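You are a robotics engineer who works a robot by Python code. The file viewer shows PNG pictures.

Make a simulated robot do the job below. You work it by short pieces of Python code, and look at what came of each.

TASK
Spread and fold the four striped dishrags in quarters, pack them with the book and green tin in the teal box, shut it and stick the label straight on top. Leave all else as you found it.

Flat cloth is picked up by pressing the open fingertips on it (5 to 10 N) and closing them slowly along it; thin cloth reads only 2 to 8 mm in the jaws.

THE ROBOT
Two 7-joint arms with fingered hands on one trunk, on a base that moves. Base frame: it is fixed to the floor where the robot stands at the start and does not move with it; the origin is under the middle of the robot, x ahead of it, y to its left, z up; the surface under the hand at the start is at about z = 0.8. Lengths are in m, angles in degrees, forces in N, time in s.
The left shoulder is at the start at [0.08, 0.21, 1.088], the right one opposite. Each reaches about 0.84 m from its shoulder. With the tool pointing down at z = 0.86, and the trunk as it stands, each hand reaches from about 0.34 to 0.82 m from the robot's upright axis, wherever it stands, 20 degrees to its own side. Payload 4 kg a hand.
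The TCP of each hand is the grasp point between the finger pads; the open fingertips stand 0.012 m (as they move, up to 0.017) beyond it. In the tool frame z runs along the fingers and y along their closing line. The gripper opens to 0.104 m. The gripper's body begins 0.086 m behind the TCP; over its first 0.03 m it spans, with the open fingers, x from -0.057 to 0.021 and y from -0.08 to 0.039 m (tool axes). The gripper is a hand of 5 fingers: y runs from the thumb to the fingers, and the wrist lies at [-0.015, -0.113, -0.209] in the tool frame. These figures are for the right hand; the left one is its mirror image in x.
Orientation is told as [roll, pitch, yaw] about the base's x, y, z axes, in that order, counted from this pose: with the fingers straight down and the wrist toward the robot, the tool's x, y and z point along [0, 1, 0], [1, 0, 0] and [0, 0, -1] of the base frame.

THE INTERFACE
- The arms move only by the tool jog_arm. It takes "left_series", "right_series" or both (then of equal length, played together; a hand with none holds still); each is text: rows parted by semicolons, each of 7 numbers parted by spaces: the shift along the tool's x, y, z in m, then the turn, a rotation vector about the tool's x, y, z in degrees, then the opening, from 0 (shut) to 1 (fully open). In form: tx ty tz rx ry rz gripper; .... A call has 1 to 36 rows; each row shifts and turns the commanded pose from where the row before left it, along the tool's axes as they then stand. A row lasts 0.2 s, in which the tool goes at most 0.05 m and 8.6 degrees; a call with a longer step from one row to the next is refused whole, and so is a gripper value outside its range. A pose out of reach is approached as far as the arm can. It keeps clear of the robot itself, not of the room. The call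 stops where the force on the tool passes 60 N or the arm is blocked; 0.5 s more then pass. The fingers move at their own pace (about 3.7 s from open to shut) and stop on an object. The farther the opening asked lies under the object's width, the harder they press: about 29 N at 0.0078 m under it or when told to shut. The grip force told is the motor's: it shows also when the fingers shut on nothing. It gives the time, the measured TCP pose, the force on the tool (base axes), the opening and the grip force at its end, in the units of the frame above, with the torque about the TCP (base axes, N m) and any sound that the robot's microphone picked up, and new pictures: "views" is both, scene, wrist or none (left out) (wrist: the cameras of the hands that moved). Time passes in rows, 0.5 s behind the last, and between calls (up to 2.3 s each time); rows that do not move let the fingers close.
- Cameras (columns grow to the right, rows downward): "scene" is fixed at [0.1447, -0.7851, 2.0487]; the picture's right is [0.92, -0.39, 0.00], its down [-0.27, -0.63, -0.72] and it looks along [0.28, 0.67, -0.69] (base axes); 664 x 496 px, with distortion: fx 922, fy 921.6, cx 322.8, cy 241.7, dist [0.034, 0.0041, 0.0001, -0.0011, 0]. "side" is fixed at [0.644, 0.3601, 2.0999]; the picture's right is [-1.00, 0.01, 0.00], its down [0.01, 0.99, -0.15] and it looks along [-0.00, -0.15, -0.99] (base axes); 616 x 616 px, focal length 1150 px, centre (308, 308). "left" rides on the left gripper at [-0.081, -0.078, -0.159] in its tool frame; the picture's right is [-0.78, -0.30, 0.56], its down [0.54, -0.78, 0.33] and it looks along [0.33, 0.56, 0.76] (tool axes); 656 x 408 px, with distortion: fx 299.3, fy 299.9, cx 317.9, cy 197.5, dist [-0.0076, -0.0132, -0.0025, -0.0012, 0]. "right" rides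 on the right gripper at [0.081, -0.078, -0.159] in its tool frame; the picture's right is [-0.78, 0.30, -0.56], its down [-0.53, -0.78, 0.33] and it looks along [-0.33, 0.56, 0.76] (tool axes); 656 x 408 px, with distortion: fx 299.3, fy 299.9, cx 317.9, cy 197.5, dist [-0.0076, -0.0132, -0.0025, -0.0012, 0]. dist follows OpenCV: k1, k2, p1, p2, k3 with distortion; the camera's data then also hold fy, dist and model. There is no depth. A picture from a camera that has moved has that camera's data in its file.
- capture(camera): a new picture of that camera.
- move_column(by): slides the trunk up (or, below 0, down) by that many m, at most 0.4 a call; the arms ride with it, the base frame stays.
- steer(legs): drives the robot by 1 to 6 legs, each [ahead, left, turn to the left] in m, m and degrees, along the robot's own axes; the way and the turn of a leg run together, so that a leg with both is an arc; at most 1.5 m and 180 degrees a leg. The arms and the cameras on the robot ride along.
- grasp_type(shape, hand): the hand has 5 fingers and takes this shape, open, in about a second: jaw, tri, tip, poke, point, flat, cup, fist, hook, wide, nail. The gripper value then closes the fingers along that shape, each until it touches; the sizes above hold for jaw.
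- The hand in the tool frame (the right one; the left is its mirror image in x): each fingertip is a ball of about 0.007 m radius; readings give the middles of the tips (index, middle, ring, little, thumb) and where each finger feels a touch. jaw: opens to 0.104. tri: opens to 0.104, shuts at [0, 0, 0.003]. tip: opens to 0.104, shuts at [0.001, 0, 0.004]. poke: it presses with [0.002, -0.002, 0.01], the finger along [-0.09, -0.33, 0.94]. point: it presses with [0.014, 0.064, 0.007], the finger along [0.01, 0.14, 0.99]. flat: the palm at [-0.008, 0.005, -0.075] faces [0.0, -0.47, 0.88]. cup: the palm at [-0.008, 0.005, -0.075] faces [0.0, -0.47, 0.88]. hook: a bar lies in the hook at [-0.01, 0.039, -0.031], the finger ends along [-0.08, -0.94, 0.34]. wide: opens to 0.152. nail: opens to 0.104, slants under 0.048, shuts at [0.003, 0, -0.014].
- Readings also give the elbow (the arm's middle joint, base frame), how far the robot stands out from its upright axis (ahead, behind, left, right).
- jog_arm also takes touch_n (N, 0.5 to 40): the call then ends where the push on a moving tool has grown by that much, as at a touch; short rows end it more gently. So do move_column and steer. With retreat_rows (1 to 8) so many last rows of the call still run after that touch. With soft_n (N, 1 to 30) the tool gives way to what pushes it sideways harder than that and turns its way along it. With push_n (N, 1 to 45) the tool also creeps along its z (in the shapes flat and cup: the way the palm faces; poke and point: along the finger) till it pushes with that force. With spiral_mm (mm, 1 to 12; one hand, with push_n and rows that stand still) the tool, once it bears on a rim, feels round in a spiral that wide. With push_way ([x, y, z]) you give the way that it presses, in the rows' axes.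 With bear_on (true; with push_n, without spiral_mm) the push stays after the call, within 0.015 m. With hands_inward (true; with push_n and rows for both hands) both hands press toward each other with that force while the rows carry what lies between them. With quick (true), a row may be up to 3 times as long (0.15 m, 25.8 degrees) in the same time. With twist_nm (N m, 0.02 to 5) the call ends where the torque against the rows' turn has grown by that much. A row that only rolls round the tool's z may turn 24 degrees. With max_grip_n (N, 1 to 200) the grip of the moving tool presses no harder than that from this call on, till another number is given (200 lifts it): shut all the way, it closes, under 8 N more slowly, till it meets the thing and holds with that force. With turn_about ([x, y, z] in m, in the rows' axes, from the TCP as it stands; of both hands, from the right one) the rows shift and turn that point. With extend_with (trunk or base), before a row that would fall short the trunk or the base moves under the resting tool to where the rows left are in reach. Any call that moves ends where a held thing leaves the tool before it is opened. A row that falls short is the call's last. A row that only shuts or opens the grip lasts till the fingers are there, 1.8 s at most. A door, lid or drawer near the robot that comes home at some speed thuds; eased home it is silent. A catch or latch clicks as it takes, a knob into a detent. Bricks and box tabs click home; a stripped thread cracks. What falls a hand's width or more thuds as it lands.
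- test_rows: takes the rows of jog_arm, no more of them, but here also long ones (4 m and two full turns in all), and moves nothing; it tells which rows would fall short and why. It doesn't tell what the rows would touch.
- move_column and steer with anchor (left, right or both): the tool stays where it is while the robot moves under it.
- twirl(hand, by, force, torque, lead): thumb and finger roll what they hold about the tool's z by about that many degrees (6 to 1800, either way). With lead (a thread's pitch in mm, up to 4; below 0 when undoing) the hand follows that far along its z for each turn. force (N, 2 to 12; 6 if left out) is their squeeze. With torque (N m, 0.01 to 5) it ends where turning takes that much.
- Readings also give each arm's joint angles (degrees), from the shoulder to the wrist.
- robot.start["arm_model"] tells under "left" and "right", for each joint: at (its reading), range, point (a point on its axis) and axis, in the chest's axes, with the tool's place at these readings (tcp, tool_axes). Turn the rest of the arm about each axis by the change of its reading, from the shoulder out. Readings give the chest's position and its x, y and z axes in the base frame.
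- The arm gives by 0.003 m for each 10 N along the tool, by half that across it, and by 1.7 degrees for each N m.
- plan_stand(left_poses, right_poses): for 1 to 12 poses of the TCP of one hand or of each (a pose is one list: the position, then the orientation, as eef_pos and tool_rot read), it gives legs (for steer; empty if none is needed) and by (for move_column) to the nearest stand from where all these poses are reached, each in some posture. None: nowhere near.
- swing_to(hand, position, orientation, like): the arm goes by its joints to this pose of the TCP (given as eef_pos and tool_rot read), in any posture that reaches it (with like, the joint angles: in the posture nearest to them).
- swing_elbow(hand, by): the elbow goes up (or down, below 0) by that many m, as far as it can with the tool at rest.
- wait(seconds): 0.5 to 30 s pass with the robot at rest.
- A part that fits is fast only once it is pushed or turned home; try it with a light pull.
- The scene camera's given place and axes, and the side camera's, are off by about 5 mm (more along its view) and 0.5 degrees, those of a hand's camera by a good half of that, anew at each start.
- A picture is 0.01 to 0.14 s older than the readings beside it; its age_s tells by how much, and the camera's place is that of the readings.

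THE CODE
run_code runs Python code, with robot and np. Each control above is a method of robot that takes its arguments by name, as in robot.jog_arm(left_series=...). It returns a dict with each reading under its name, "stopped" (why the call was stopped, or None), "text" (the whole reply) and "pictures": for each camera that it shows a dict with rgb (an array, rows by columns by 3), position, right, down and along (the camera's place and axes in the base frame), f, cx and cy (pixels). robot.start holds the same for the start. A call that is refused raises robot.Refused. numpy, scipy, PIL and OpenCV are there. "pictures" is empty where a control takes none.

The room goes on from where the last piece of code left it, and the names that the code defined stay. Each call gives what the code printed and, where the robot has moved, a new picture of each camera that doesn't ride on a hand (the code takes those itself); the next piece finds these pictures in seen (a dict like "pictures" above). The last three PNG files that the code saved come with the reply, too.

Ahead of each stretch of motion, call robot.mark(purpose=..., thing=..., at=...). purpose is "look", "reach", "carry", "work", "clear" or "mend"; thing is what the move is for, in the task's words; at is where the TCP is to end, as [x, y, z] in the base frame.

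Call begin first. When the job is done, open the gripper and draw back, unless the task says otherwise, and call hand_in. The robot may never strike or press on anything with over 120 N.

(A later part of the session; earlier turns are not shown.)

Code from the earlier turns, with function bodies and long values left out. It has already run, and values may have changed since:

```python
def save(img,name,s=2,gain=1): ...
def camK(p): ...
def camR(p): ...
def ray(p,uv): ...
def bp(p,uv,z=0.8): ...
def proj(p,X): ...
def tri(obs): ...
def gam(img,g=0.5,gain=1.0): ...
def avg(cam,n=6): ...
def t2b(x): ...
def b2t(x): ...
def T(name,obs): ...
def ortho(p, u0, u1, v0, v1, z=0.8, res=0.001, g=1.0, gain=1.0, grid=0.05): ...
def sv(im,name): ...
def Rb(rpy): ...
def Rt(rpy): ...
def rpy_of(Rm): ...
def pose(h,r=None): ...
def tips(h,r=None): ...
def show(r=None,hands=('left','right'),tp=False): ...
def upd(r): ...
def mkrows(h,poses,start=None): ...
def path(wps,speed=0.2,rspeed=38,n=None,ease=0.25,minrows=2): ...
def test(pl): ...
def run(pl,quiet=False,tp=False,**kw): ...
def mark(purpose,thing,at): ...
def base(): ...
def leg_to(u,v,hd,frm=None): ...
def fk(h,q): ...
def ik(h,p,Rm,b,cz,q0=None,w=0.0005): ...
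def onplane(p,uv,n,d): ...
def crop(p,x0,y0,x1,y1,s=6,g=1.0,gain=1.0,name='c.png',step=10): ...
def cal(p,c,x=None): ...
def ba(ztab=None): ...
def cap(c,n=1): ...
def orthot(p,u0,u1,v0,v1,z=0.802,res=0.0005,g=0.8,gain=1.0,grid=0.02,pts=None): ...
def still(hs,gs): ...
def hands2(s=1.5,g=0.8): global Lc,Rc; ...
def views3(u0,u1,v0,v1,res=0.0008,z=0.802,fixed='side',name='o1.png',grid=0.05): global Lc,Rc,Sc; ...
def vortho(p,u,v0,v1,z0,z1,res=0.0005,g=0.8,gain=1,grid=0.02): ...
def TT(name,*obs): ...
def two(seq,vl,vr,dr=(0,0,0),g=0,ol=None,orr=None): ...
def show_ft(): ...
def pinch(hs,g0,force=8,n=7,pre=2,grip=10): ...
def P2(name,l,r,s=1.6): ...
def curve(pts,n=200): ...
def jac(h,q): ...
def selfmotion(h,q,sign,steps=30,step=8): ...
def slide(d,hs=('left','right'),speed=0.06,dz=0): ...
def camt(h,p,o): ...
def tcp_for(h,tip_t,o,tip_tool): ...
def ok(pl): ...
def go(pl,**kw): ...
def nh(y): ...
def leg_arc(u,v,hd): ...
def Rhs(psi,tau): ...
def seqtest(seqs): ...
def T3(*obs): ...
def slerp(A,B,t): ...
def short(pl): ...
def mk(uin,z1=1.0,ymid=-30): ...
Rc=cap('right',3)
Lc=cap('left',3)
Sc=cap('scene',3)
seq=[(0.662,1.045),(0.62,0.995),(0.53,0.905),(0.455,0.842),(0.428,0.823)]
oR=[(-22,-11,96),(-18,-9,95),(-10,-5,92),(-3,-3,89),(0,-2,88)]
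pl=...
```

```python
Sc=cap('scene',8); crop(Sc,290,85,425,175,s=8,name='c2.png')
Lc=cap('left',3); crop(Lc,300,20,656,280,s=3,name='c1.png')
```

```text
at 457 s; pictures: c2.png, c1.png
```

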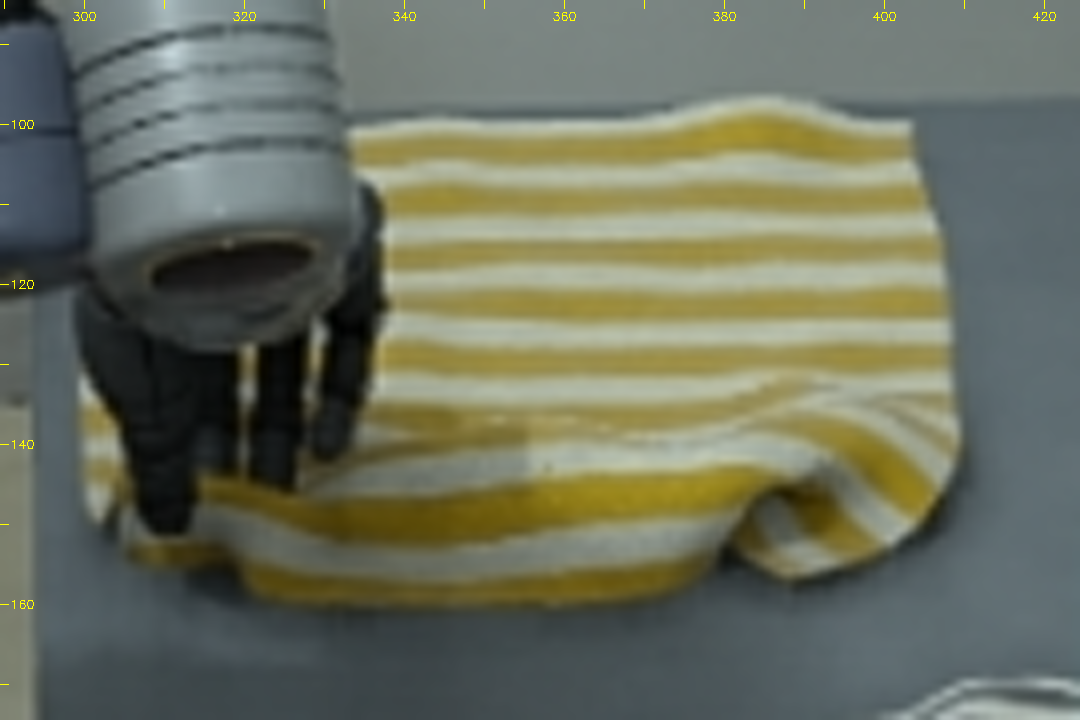

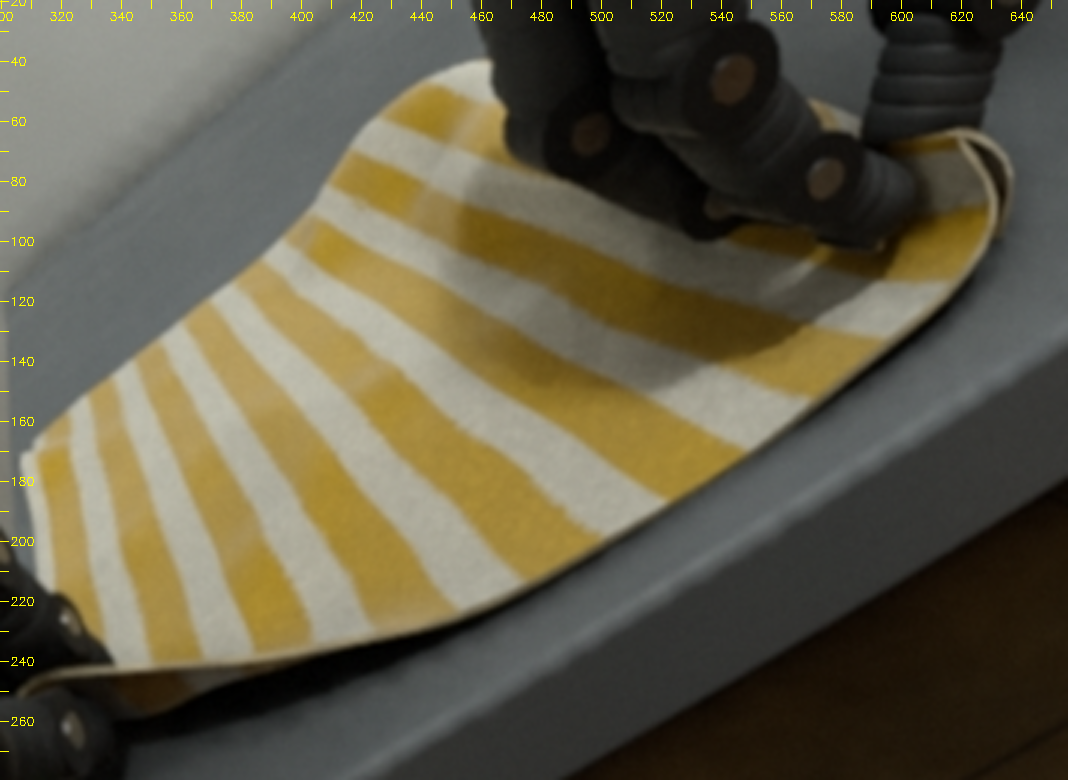

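```python
p1=path({'right':[((0.4272,0.894,0.819),None,0.41)],'left':[((0.421,1.0845,0.828),None,0.28)]},n=5)
print(short(p1))
p2w={'right':[((0.428,0.892,0.848),(0,-2,80),0.41),((0.432,0.888,0.86),(0,-2,45),0.39),((0.436,0.882,0.845),(0,-2,8),0.38)],
     'left':[((0.392,1.087,0.842),(0,-28,-6),0.35),((0.405,1.083,0.872),(0,-15,-8),0.38),((0.436,1.077,0.845),(0,-2,-8),0.38)]}
print(short(path(p2w,speed=0.1)))
seqtest({'right':[((0.436,0.882,0.845),(0,-2,8)),((0.436,0.882,0.812),(0,-2,8)),((0.45,0.882,1.03),(0,-2,8)),((0.35,0.882,1.02),(0,-2,8)),((0.35,0.882,0.95),(0,-2,8)),((0.575,0.882,0.876),(0,-2,8)),((0.44,0.882,0.82),(0,-2,8))],
 'left':[((0.436,1.077,0.845),(0,-2,-8)),((0.436,1.077,0.812),(0,-2,-8)),((0.45,1.077,1.03),(0,-2,-8)),((0.35,1.077,1.02),(0,-2,-8)),((0.35,1.077,0.95),(0,-2,-8)),((0.575,1.077,0.876),(0,-2,-8)),((0.44,1.077,0.82),(0,-2,-8))]})
```

```text
every row is in reach
every row is in reach
every row is in reach
left fingertips at the last pose, as now bent (base frame): [[0.802, 0.837, 0.816], [0.81, 0.852, 0.815], [0.815, 0.868, 0.82], [0.823, 0.881, 0.832], [0.795, 0.849, 0.815]]
right fingertips at the last pose, as now bent (base frame): [[0.742, 0.666, 0.817], [0.737, 0.649, 0.818], [0.731, 0.634, 0.82], [0.73, 0.618, 0.832], [0.728, 0.664, 0.82]]
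at 457 s; pictures: scene, side
```

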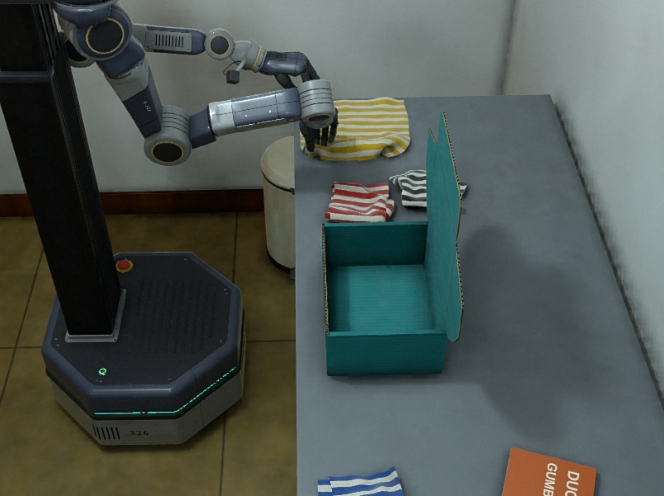

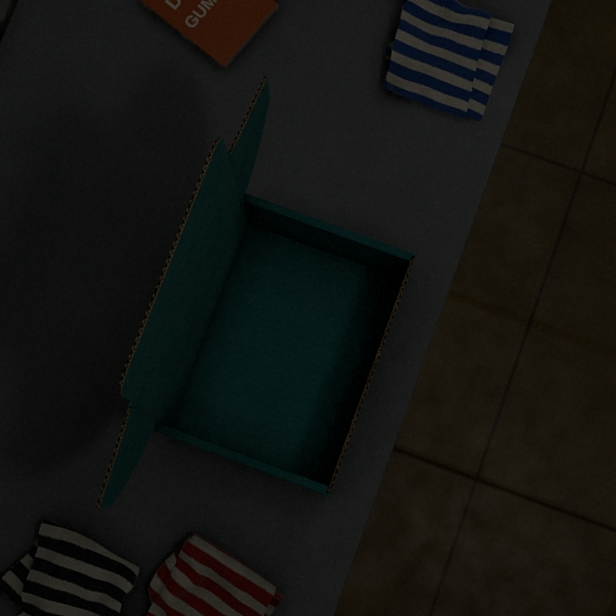

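```python
mark('clear','yellow striped dishrag',(0.436,1.077,0.845))
p1=path({'right':[((0.4272,0.9059,0.8132),None,0.0),((0.4272,0.892,0.8128),None,0.41)],'left':[((0.426,1.084,0.825),None,0.0),((0.421,1.0845,0.828),None,0.28)]},n=9,ease=0.05)
print([round(x[2],2) for x in p1['right']])
go(p1,tp=True)
pl=path(p2w,speed=0.1)
print(min(np.linalg.norm(camt('left',x[0],x[1])-camt('right',y[0],y[1])) for x,y in zip(pl['left'],pl['right'])))
mark('reach','yellow striped dishrag',(0.436,1.077,0.815))
go(pl,tp=True)
hands2(1.0)
views3(0.36,0.70,0.80,1.14,fixed='scene',res=0.0008)
```

```text
[0.0, 0.0, 0.01, 0.08, 0.15, 0.22, 0.28, 0.35, 0.41]
t 459.8 stopped: None | base [-0.0121  0.9408] -0.6 chest z 1.231
  right [0.4266 0.8922 0.8136] [ 0.2 -2.1 87.9] F [-0.1  0.9  1.3] w 0.047 gf 0.0 q [-27  22  27  80  29 -98 -83] elb [0.15 0.78 0.95]
    tips [[0.4221, 0.9202, 0.811], [0.4387, 0.9196, 0.8103], [0.456, 0.92, 0.8149], [0.47, 0.9211, 0.8263], [0.4255, 0.8563, 0.8102]]
  left [0.4213 1.0854 0.8276] [  0.1 -29.9  -5.5] F [-2.8  2.1  0.7] w 0.0283 gf 0.1 q [ 22 -27 -19 108  19 -18 -30] elb [-0.08  1.1   0.97]
    tips [[0.4406, 1.0771, 0.8348], [0.4425, 1.0948, 0.8351], [0.4428, 1.1095, 0.8386], [0.4398, 1.1266, 0.85], [0.4033, 1.088, 0.8147]]
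  > left joints allow a turn about the tool's z of: [150.0, 0.0]
  > right joints allow a turn about the tool's z of: [260.0, -130.0]
0.05781889949137742
t 463.2 stopped: None | base [-0.0121  0.9408] -0.6 chest z 1.2314
  right [0.4366 0.8817 0.8443] [ 0.  -2.1  7.8] F [ 0.1 -0.4  0.7] w 0.0406 gf 0.0 q [-50   6  26 104 -13 -72  15] elb [0.06 0.74 0.93]
    tips [[0.4634, 0.8911, 0.8417], [0.4657, 0.8745, 0.841], [0.4681, 0.8582, 0.8454], [0.4718, 0.844, 0.8574], [0.4087, 0.8781, 0.84]]
  left [0.4358 1.0763 0.8449] [-0.3 -2.2 -8. ] F [-1.8  0.6  0.1] w 0.0386 gf 0.0 q [ 33  -1 -42 110  -1 -70   1] elb [0.04 1.15 0.93]
    tips [[0.4625, 1.0668, 0.8419], [0.4633, 1.0836, 0.8417], [0.4665, 1.1004, 0.846], [0.4702, 1.1146, 0.8574], [0.4094, 1.0815, 0.8408]]
  > left joints allow a turn about the tool's z of: [220.0, -80.0]
  > right joints allow a turn about the tool's z of: [180.0, -220.0]
at 463 s; pictures: scene, side, hands.png, o1.png
```

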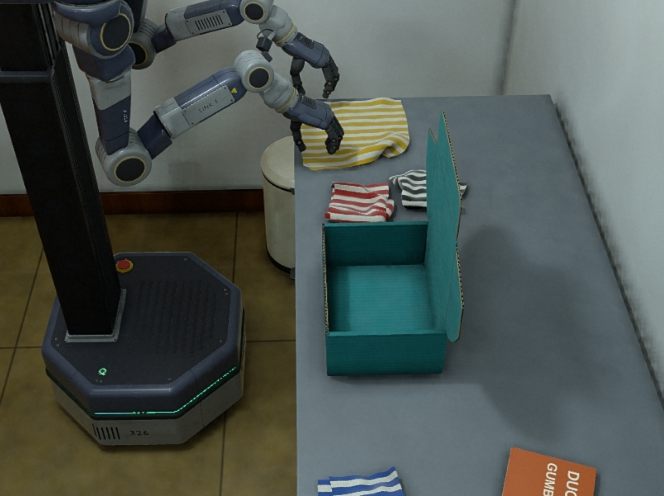

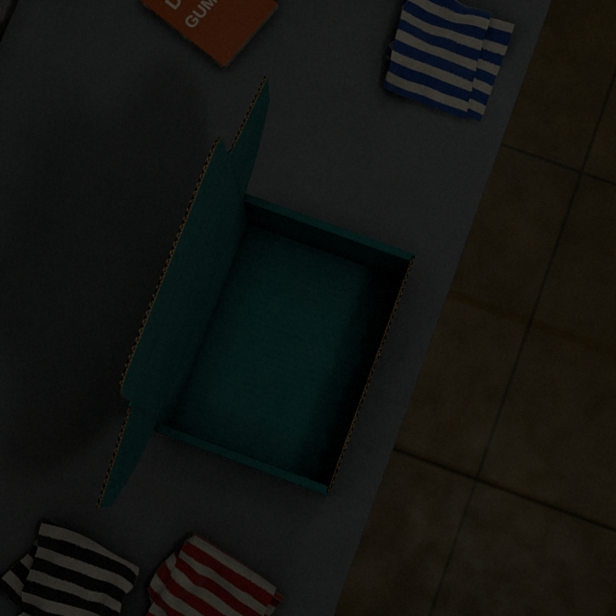

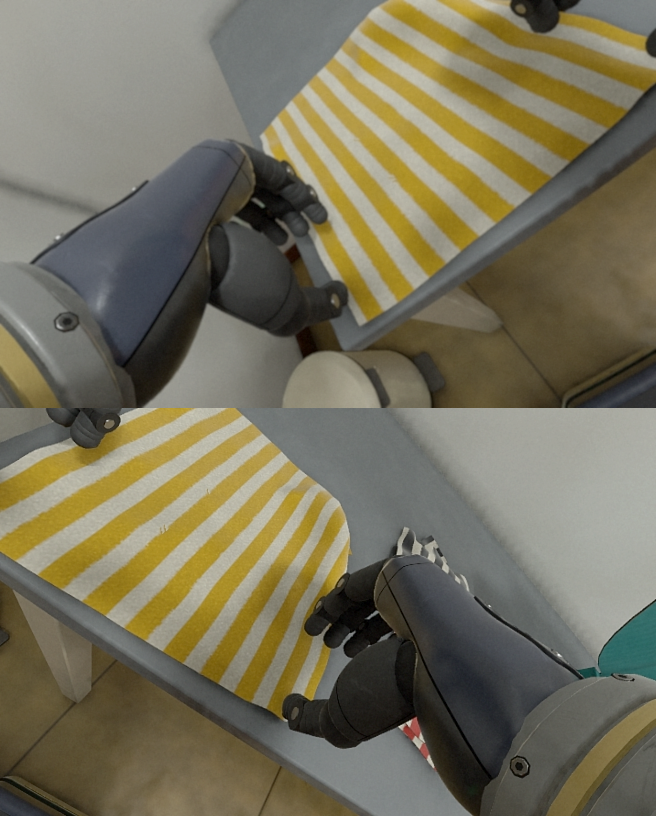

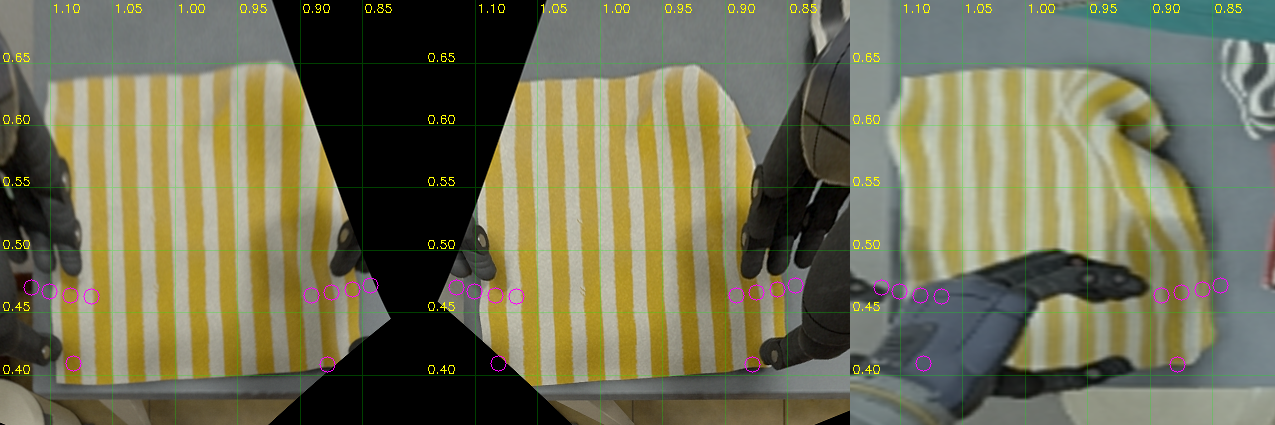

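```python
Lc=cap('left',3); Rc=cap('right',3)
sv(np.hstack([orthot(Lc,0.38,0.50,1.02,1.12,0.802,0.00025,grid=0.01),orthot(Rc,0.38,0.50,0.83,0.93,0.802,0.00025,grid=0.01)]),'o1.png')
crop(Lc,520,0,656,130,s=5,name='c1.png')
Sc=cap('scene',8); crop(Sc,290,130,425,180,s=7,name='c2.png')
```

```text
at 463 s; pictures: o1.png, c1.png, c2.png
```

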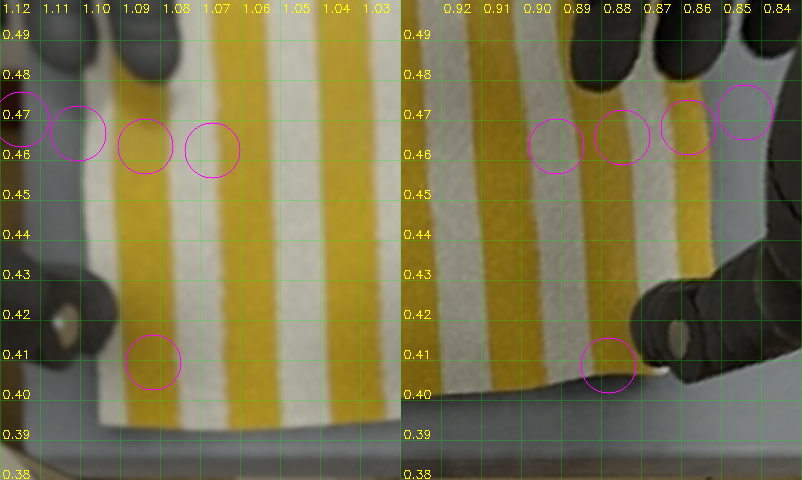

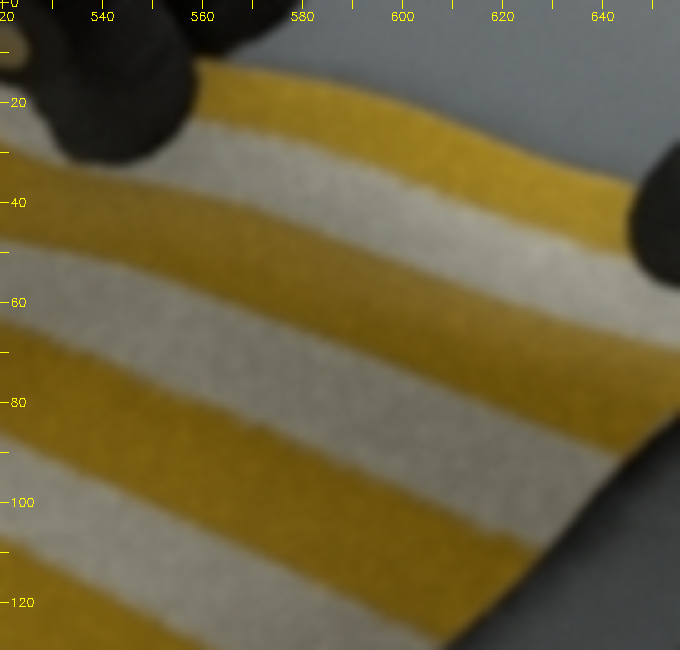

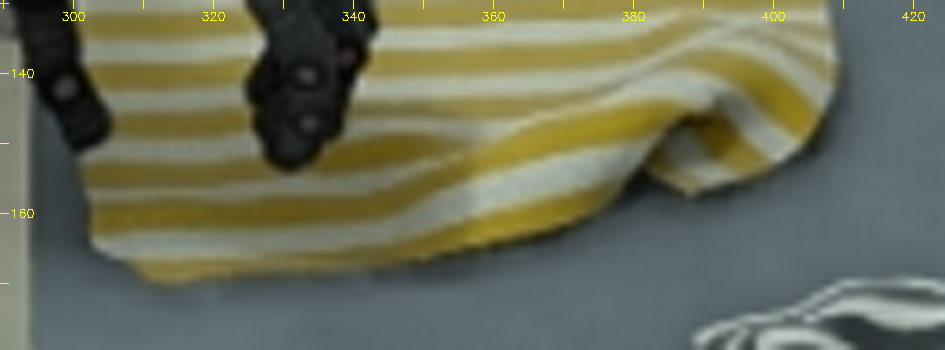

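```python
pl=path({'right':[((0.440,0.8795,0.826),(0,-2,11),0.38),((0.440,0.8795,0.8138),(0,-2,11),0.38)],'left':[((0.428,1.072,0.826),(0,-2,-6),0.38),((0.428,1.072,0.8138),(0,-2,-6),0.38)]},speed=0.05)
print(min(np.linalg.norm(camt('left',x[0],x[1])-camt('right',y[0],y[1])) for x,y in zip(pl['left'],pl['right'])))
go(pl,tp=True)
mark('work','yellow striped dishrag',(0.35,1.072,0.965))
pinch(('left','right'),0.38,force=7,n=7,grip=10)
hands2(1.0)
```

```text
0.05741672045806692
t 464.7 stopped: None | base [-0.0121  0.9408] -0.6 chest z 1.2315
  right [0.4394 0.8795 0.8139] [-0.  -1.9 11. ] F [ 1.3 -1.3  1.7] w 0.0403 gf 0.0 q [-49   4  26 100  -9 -65  12] elb [0.06 0.74 0.93]
    tips [[0.4657, 0.8903, 0.8112], [0.4689, 0.8739, 0.8105], [0.4722, 0.8577, 0.8149], [0.4767, 0.8438, 0.8269], [0.4117, 0.8743, 0.8097]]
  left [0.4279 1.0726 0.8143] [ 0.1 -2.1 -6.2] F [-0.5  0.7  1.6] w 0.0386 gf 0.1 q [ 33  -6 -41 107  -5 -64   2] elb [0.02 1.14 0.93]
    tips [[0.4549, 1.064, 0.8112], [0.4552, 1.0808, 0.8112], [0.4579, 1.0976, 0.8155], [0.4611, 1.1118, 0.827], [0.4014, 1.077, 0.8102]]
  > left joints allow a turn about the tool's z of: [220.0, -80.0]
  > right joints allow a turn about the tool's z of: [180.0, -210.0]
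t 468.5 stopped: None | base [-0.0121  0.9408] -0.6 chest z 1.2315
  left [0.4287 1.0716 0.8107] [ 0.1 -2.6 -6.2] F [-1.4  0.1  6.7] w 0.0146 gf 10.1 q [ 33  -6 -41 106  -5 -62   1] elb [0.02 1.14 0.94]
    tips [[0.4404, 1.0652, 0.8087], [0.4432, 1.0814, 0.8079], [0.4414, 1.0981, 0.8114], [0.4449, 1.113, 0.8234], [0.4247, 1.0698, 0.8105]]
  right [0.4409 0.8801 0.811 ] [ 0.  -2.4 11. ] F [ 0.8 -1.   6.8] w 0.0118 gf 9.7 q [-49   3  26  99  -9 -64  12] elb [0.06 0.74 0.93]
    tips [[0.4506, 0.8882, 0.8089], [0.4544, 0.8716, 0.808], [0.4553, 0.8545, 0.8111], [0.4591, 0.8404, 0.8234], [0.4366, 0.8804, 0.811]]
  > left_mean force: [-0.71, 1.18, 5.56]
  > right_mean force: [0.42, -1.56, 5.97]
  > left joints allow a turn about the tool's z of: [220.0, -90.0]
  > right joints allow a turn about the tool's z of: [180.0, -210.0]
at 469 s; pictures: scene, side, hands.png
```

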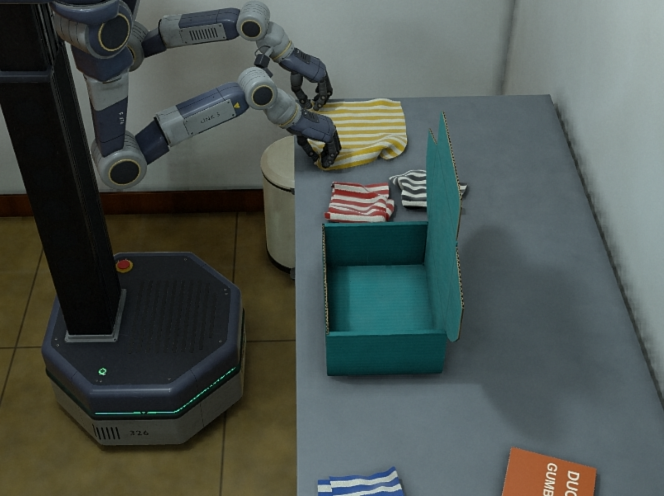

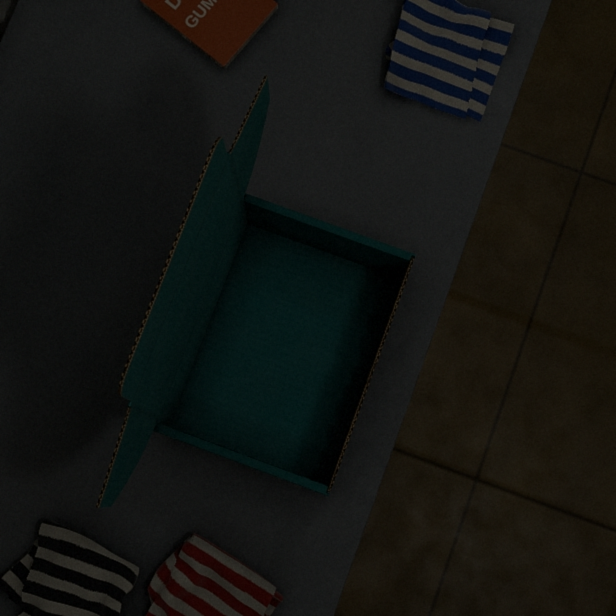

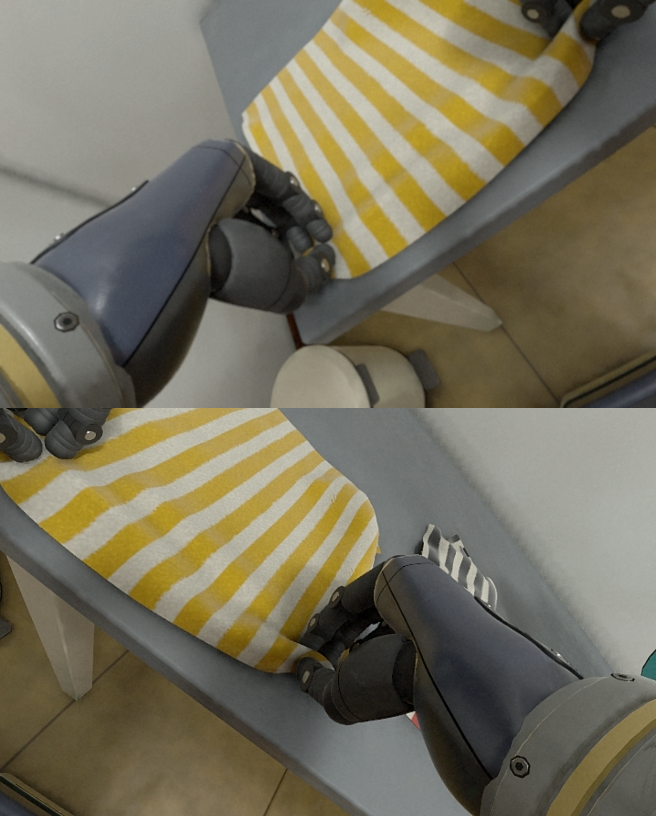

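```python
seq=[(0.44,0.86),(0.46,0.96),(0.44,1.03),(0.385,1.038),(0.355,1.015),(0.355,0.965)]
pl=path({'left':[((u-d,1.071,z),(0,-2,-8),0) for (u,z),d in zip(seq,[0.006,0.003,0,0,0,0])],'right':[((u+d,0.879,z),(0,-2,9),0) for (u,z),d in zip(seq,[0.005,0.002,0,0,0,0])]},speed=0.11)
print(len(pl['left']),min(np.linalg.norm(camt('left',x[0],x[1])-camt('right',y[0],y[1])) for x,y in zip(pl['left'],pl['right'])))
go(pl,tp=True)
hands2(1.0)
Sc=cap('scene',3); crop(Sc,220,20,380,210,s=4,name='c2.png')
```

```text
23 0.05646936592665621
t 473.5 stopped: None | base [-0.0121  0.9408] -0.6 chest z 1.2309
  left [0.3565 1.0718 0.961 ] [-0.1 -1.6 -7.9] F [-1.2  1.1  1.1] w 0.0059 gf 10.0 q [  62   15  -82  136    4 -100   19] elb [0.08 1.22 0.94]
    tips [[0.3661, 1.0645, 0.9586], [0.3665, 1.0819, 0.959], [0.3654, 1.0977, 0.9608], [0.3685, 1.1141, 0.9734], [0.3538, 1.0711, 0.9601]]
  right [0.3553 0.8784 0.9614] [ 0.1 -1.4  9.2] F [-0.9 -0.8  0.1] w 0.0081 gf 9.7 q [ -54    9   22  129  -17 -101   13] elb [0.07 0.76 0.93]
    tips [[0.3651, 0.8861, 0.9591], [0.3681, 0.8694, 0.9584], [0.3663, 0.8524, 0.9621], [0.3694, 0.8384, 0.974], [0.3517, 0.8784, 0.96]]
  > left joints allow a turn about the tool's z of: [240.0, -30.0]
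  > right joints allow a turn about the tool's z of: [200.0, -60.0]
  off goal left [ 0.0015  0.0008 -0.004 ]
  off goal right [ 0.0003 -0.0006 -0.0036]
at 474 s; pictures: scene, side, hands.png, c2.png
```

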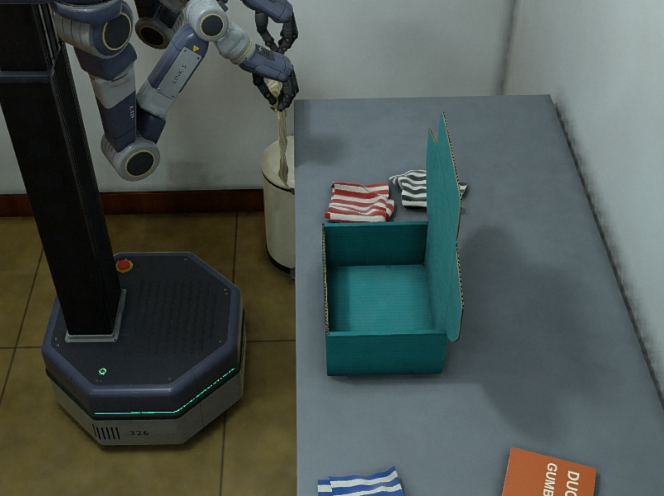

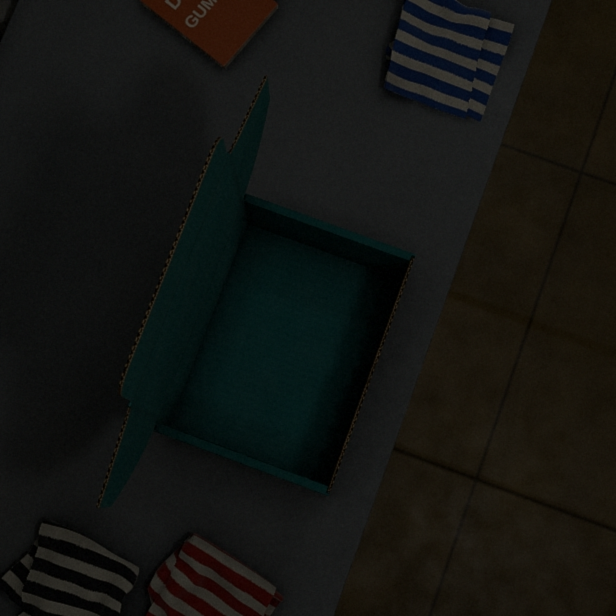

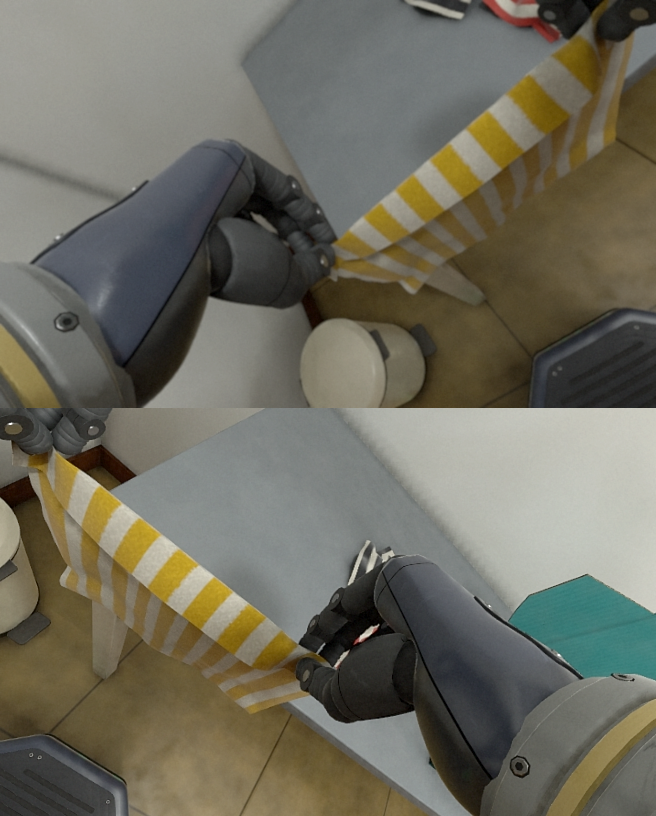

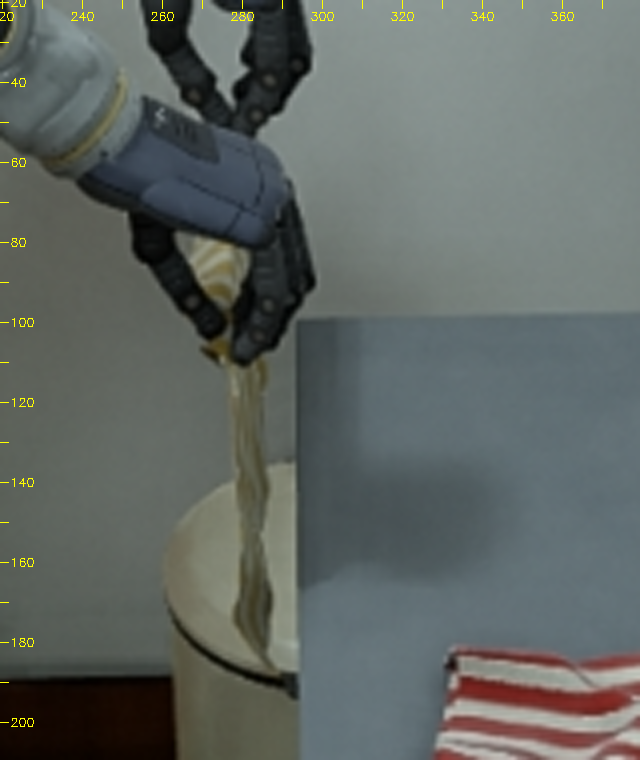

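```python
pl=path(two([(0.368,0.93),(0.41,0.905),(0.50,0.886),(0.595,0.874)],1.072,0.879,ol=(0,-2,-8),orr=(0,-2,9)),speed=0.10)
mark('work','yellow striped dishrag',(0.595,1.072,0.874))
go(pl,tp=True)
hands2(1.0)
views3(0.38,0.64,0.82,1.14,fixed='scene',res=0.0007,grid=0.025)
```

```text
t 478.1 stopped: None | base [-0.0121  0.9408] -0.6 chest z 1.2309
  left [0.595  1.0718 0.8742] [ 0.  -1.9 -8. ] F [-1.6  0.6  0.8] w 0.0059 gf 10.2 q [ 30  44 -60  79  22 -65  25] elb [0.23 1.26 1.01]
    tips [[0.6046, 1.0645, 0.8718], [0.605, 1.082, 0.8723], [0.6039, 1.0978, 0.8741], [0.607, 1.1141, 0.8867], [0.5923, 1.0711, 0.8733]]
  right [0.5958 0.879  0.8755] [-0.2 -2.2  9.1] F [-1.2 -1.  -0.5] w 0.0081 gf 10.1 q [-34  36  29  74 -14 -67  -5] elb [0.19 0.83 0.98]
    tips [[0.6057, 0.8867, 0.8733], [0.6086, 0.87, 0.8727], [0.6067, 0.853, 0.8765], [0.6096, 0.839, 0.8884], [0.5922, 0.879, 0.8741]]
  > left joints allow a turn about the tool's z of: [100.0, -120.0]
  > right joints allow a turn about the tool's z of: [100.0, -100.0]
at 478 s; pictures: scene, side, hands.png, o1.png
```

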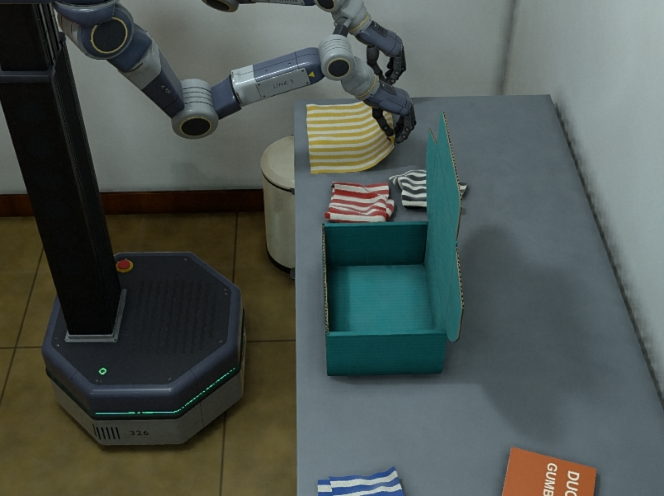

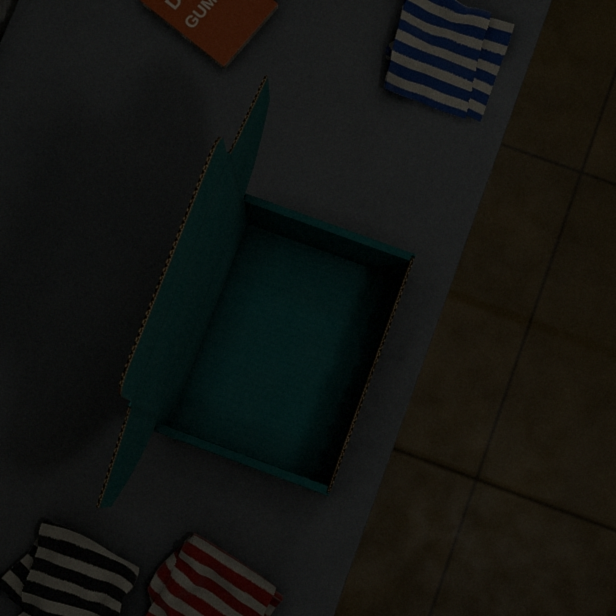

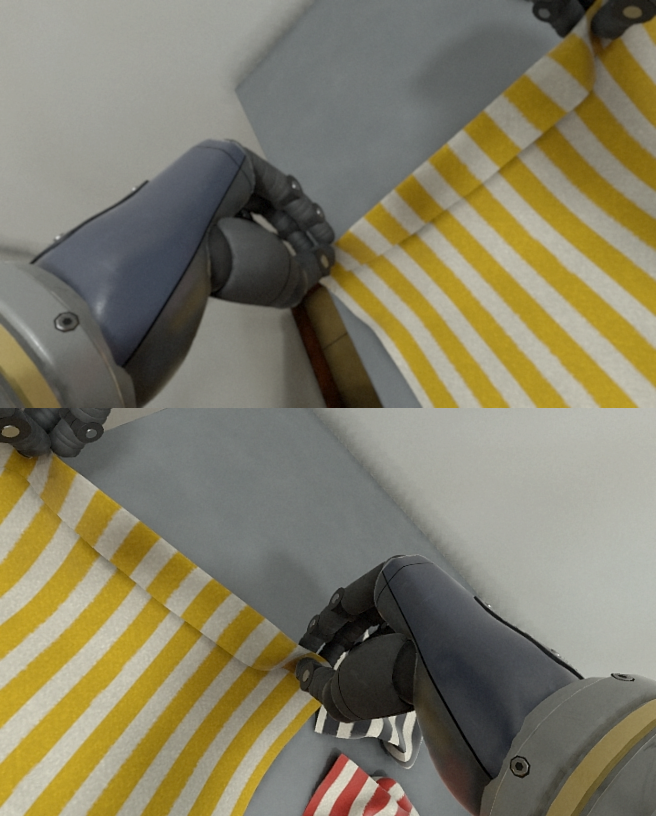

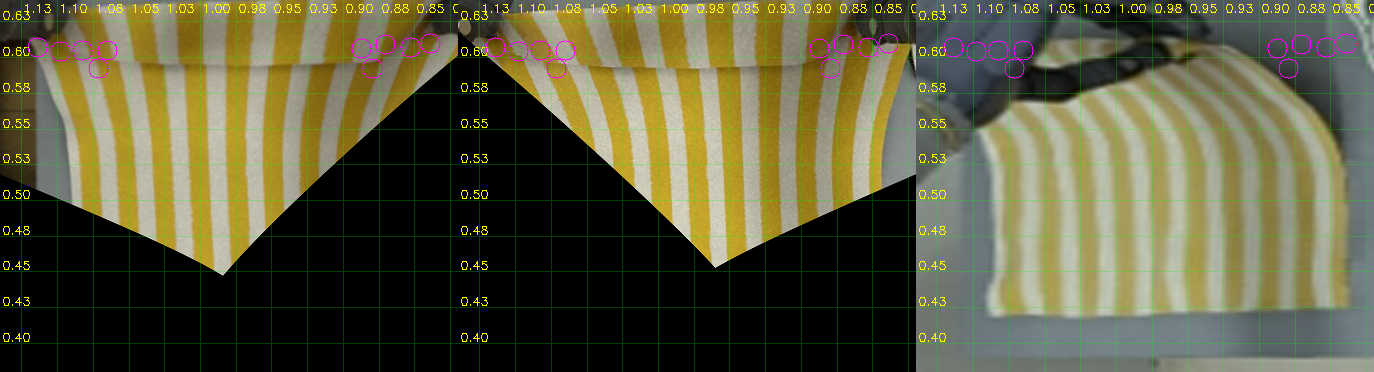

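```python
pl=path(two([(0.55,0.878),(0.51,0.868),(0.48,0.845),(0.468,0.822)],1.065,0.872,ol=(0,-2,-8),orr=(0,-2,9),dr=(0.002,0,0)),speed=0.08)
mark('work','yellow striped dishrag',(0.468,1.065,0.815))
go(pl,tp=True)
hands2(1.0)
views3(0.38,0.60,0.80,1.14,fixed='scene',res=0.0007,grid=0.025)
```

```text
t 481.0 stopped: None | base [-0.0121  0.9408] -0.6 chest z 1.2308
  left [0.4677 1.0647 0.8222] [ 0.  -1.9 -8. ] F [-0.6  0.7  0.5] w 0.0059 gf 10.2 q [ 57  15 -78 101   4 -66  18] elb [0.09 1.22 0.94]
    tips [[0.4772, 1.0574, 0.8198], [0.4777, 1.0748, 0.8203], [0.4766, 1.0906, 0.8221], [0.4797, 1.107, 0.8347], [0.465, 1.064, 0.8213]]
  right [0.4691 0.8723 0.8223] [-0.1 -1.9  9.1] F [ 0.3 -1.2  0.5] w 0.0081 gf 10.2 q [-46   9  27  97 -10 -66   8] elb [0.08 0.76 0.93]
    tips [[0.4795, 0.8789, 0.8197], [0.4819, 0.8633, 0.8194], [0.48, 0.8463, 0.8232], [0.483, 0.8323, 0.8351], [0.4655, 0.8723, 0.8209]]
  > left joints allow a turn about the tool's z of: [200.0, -90.0]
  > right joints allow a turn about the tool's z of: [170.0, -200.0]
at 481 s; pictures: scene, side, hands.png, o1.png
```

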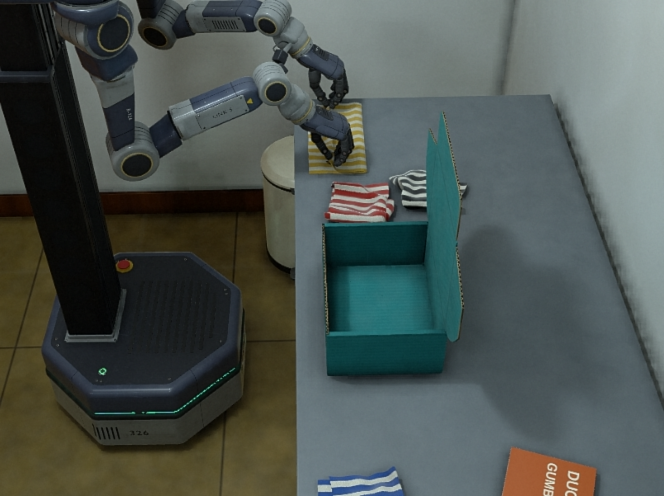

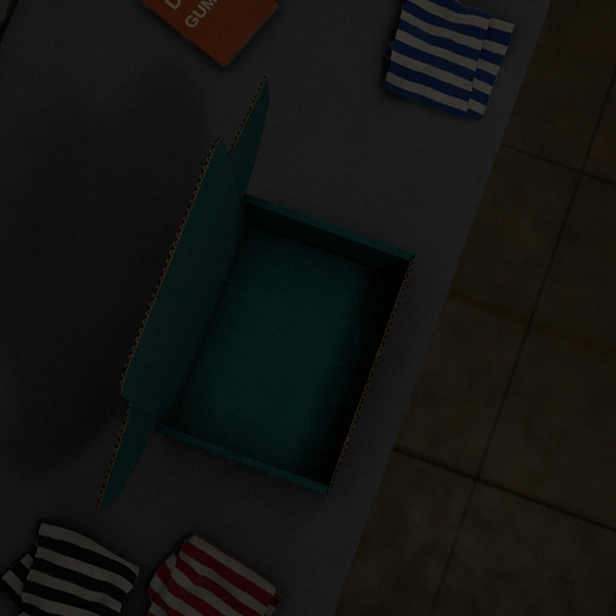

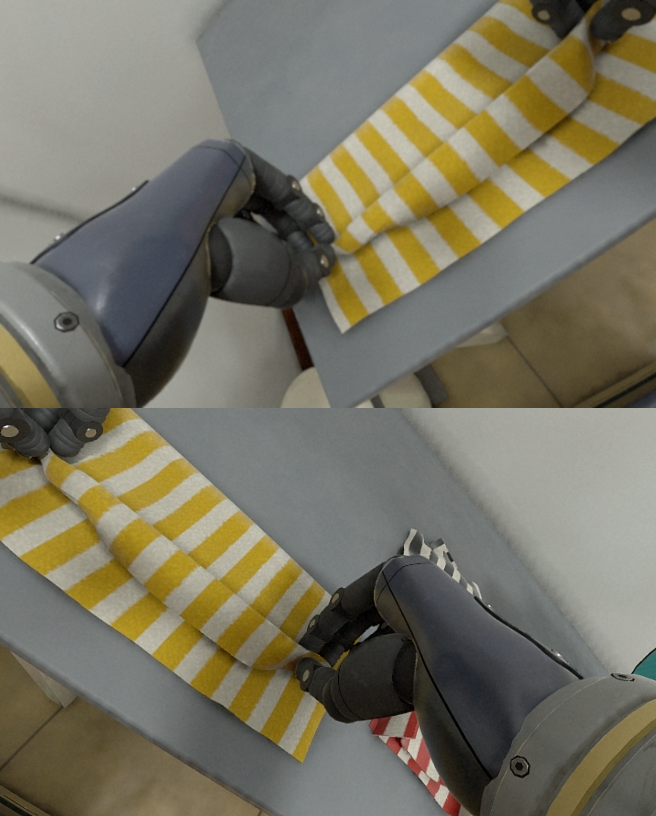

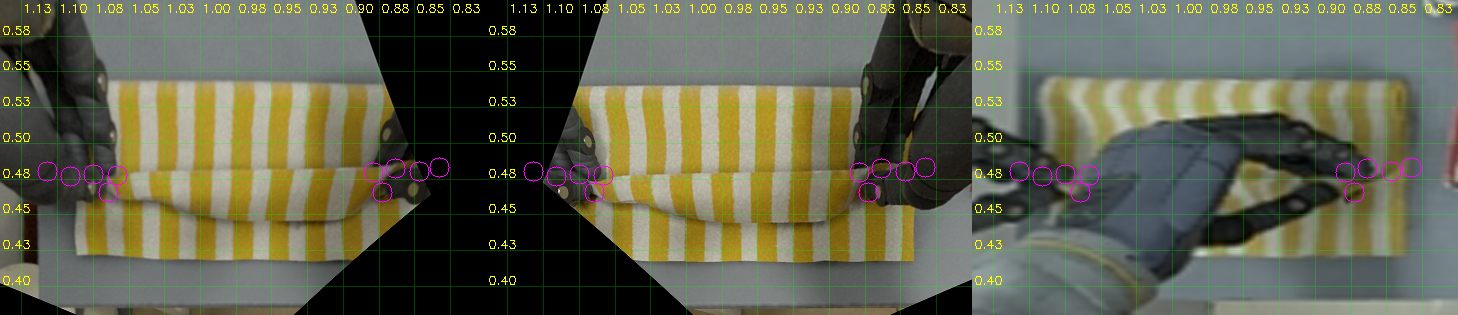

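```python
p1=path({'right':[((0.469,0.8723,0.8143),None,0.0),((0.454,0.870,0.814),None,0.41)],'left':[((0.4677,1.0647,0.8143),None,0.0),((0.4527,1.067,0.814),None,0.41)]},n=9,ease=0.05)
print([round(x[2],2) for x in p1['right']])
go(p1,tp=True)
hands2(1.0)
pl=path({'left':[((0.453,1.068,0.845),(0,-4,-10),0.41),((0.46,1.13,0.90),(0,-7,-22),0.41),((0.47,1.19,0.94),(0,-8,-30),0.41)],
 'right':[((0.454,0.870,0.845),(0,-2,12),0.45),((0.465,0.91,0.868),(0,-2,50),0.55),((0.478,0.965,0.845),(0,-2,89),0.62)]},speed=0.14)
print(len(pl['left']),min(np.linalg.norm(camt('left',x[0],x[1])-camt('right',y[0],y[1])) for x,y in zip(pl['left'],pl['right'])))
mark('reach','yellow striped dishrag',(0.478,0.965,0.815))
go(pl,tp=True)
views3(0.38,0.60,0.80,1.14,fixed='scene',res=0.0007,grid=0.025)
crop(Lc,380,0,656,240,s=3,name='c1.png')
```

```text
[0.0, 0.0, 0.0, 0.06, 0.13, 0.21, 0.28, 0.35, 0.41]
t 484.0 stopped: None | base [-0.0121  0.9408] -0.6 chest z 1.2308
  right [0.4544 0.8698 0.814 ] [-0.1 -1.8  9.1] F [ 0.1 -0.5  0.5] w 0.0375 gf 0.1 q [-46   6  27  98  -9 -65  10] elb [0.06 0.74 0.93]
    tips [[0.479, 0.8795, 0.8111], [0.4833, 0.8635, 0.8106], [0.4853, 0.8469, 0.8145], [0.4893, 0.8319, 0.8268], [0.4295, 0.8649, 0.8094]]
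  left [0.453  1.0681 0.8132] [-0.  -1.8 -7.9] F [-1.2  2.1  0.7] w 0.0353 gf 3.7 q [ 67   6 -82 102   0 -65  10] elb [0.06 1.18 0.93]
    tips [[0.4734, 1.0599, 0.8113], [0.4792, 1.0752, 0.8109], [0.4779, 1.0932, 0.8138], [0.4829, 1.107, 0.826], [0.4354, 1.0696, 0.8117]]
  > left joints allow a turn about the tool's z of: [210.0, -90.0]
  > right joints allow a turn about the tool's z of: [170.0, -200.0]
16 0.06404236714585472
t 488.7 stopped: None | base [-0.0121  0.9408] -0.6 chest z 1.231
  left [0.4693 1.1889 0.9403] [  0.1  -7.8 -30.3] F [-0.8  0.9  0.5] w 0.0426 gf 0.0 q [ 74  36 -67 107  54 -75 -21] elb [0.1  1.32 0.98]
    tips [[0.4912, 1.1689, 0.9398], [0.499, 1.1837, 0.9394], [0.5094, 1.1992, 0.9444], [0.5159, 1.2116, 0.9563], [0.4444, 1.2031, 0.9333]]
  right [0.4779 0.9651 0.8447] [ 0.1 -2.4 88.8] F [ 0.9 -1.5  0.6] w 0.065 gf 0.1 q [-28  35  22  68  26 -93 -77] elb [0.2  0.81 0.98]
    tips [[0.4728, 1.004, 0.8423], [0.4901, 1.0039, 0.8427], [0.5067, 1.0036, 0.8463], [0.5212, 1.0048, 0.858], [0.4777, 0.9246, 0.8407]]
  > left joints allow a turn about the tool's z of: [180.0, -100.0]
  > right joints allow a turn about the tool's z of: [210.0, -80.0]
at 489 s; pictures: scene, side, hands.png, o1.png, c1.png
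```

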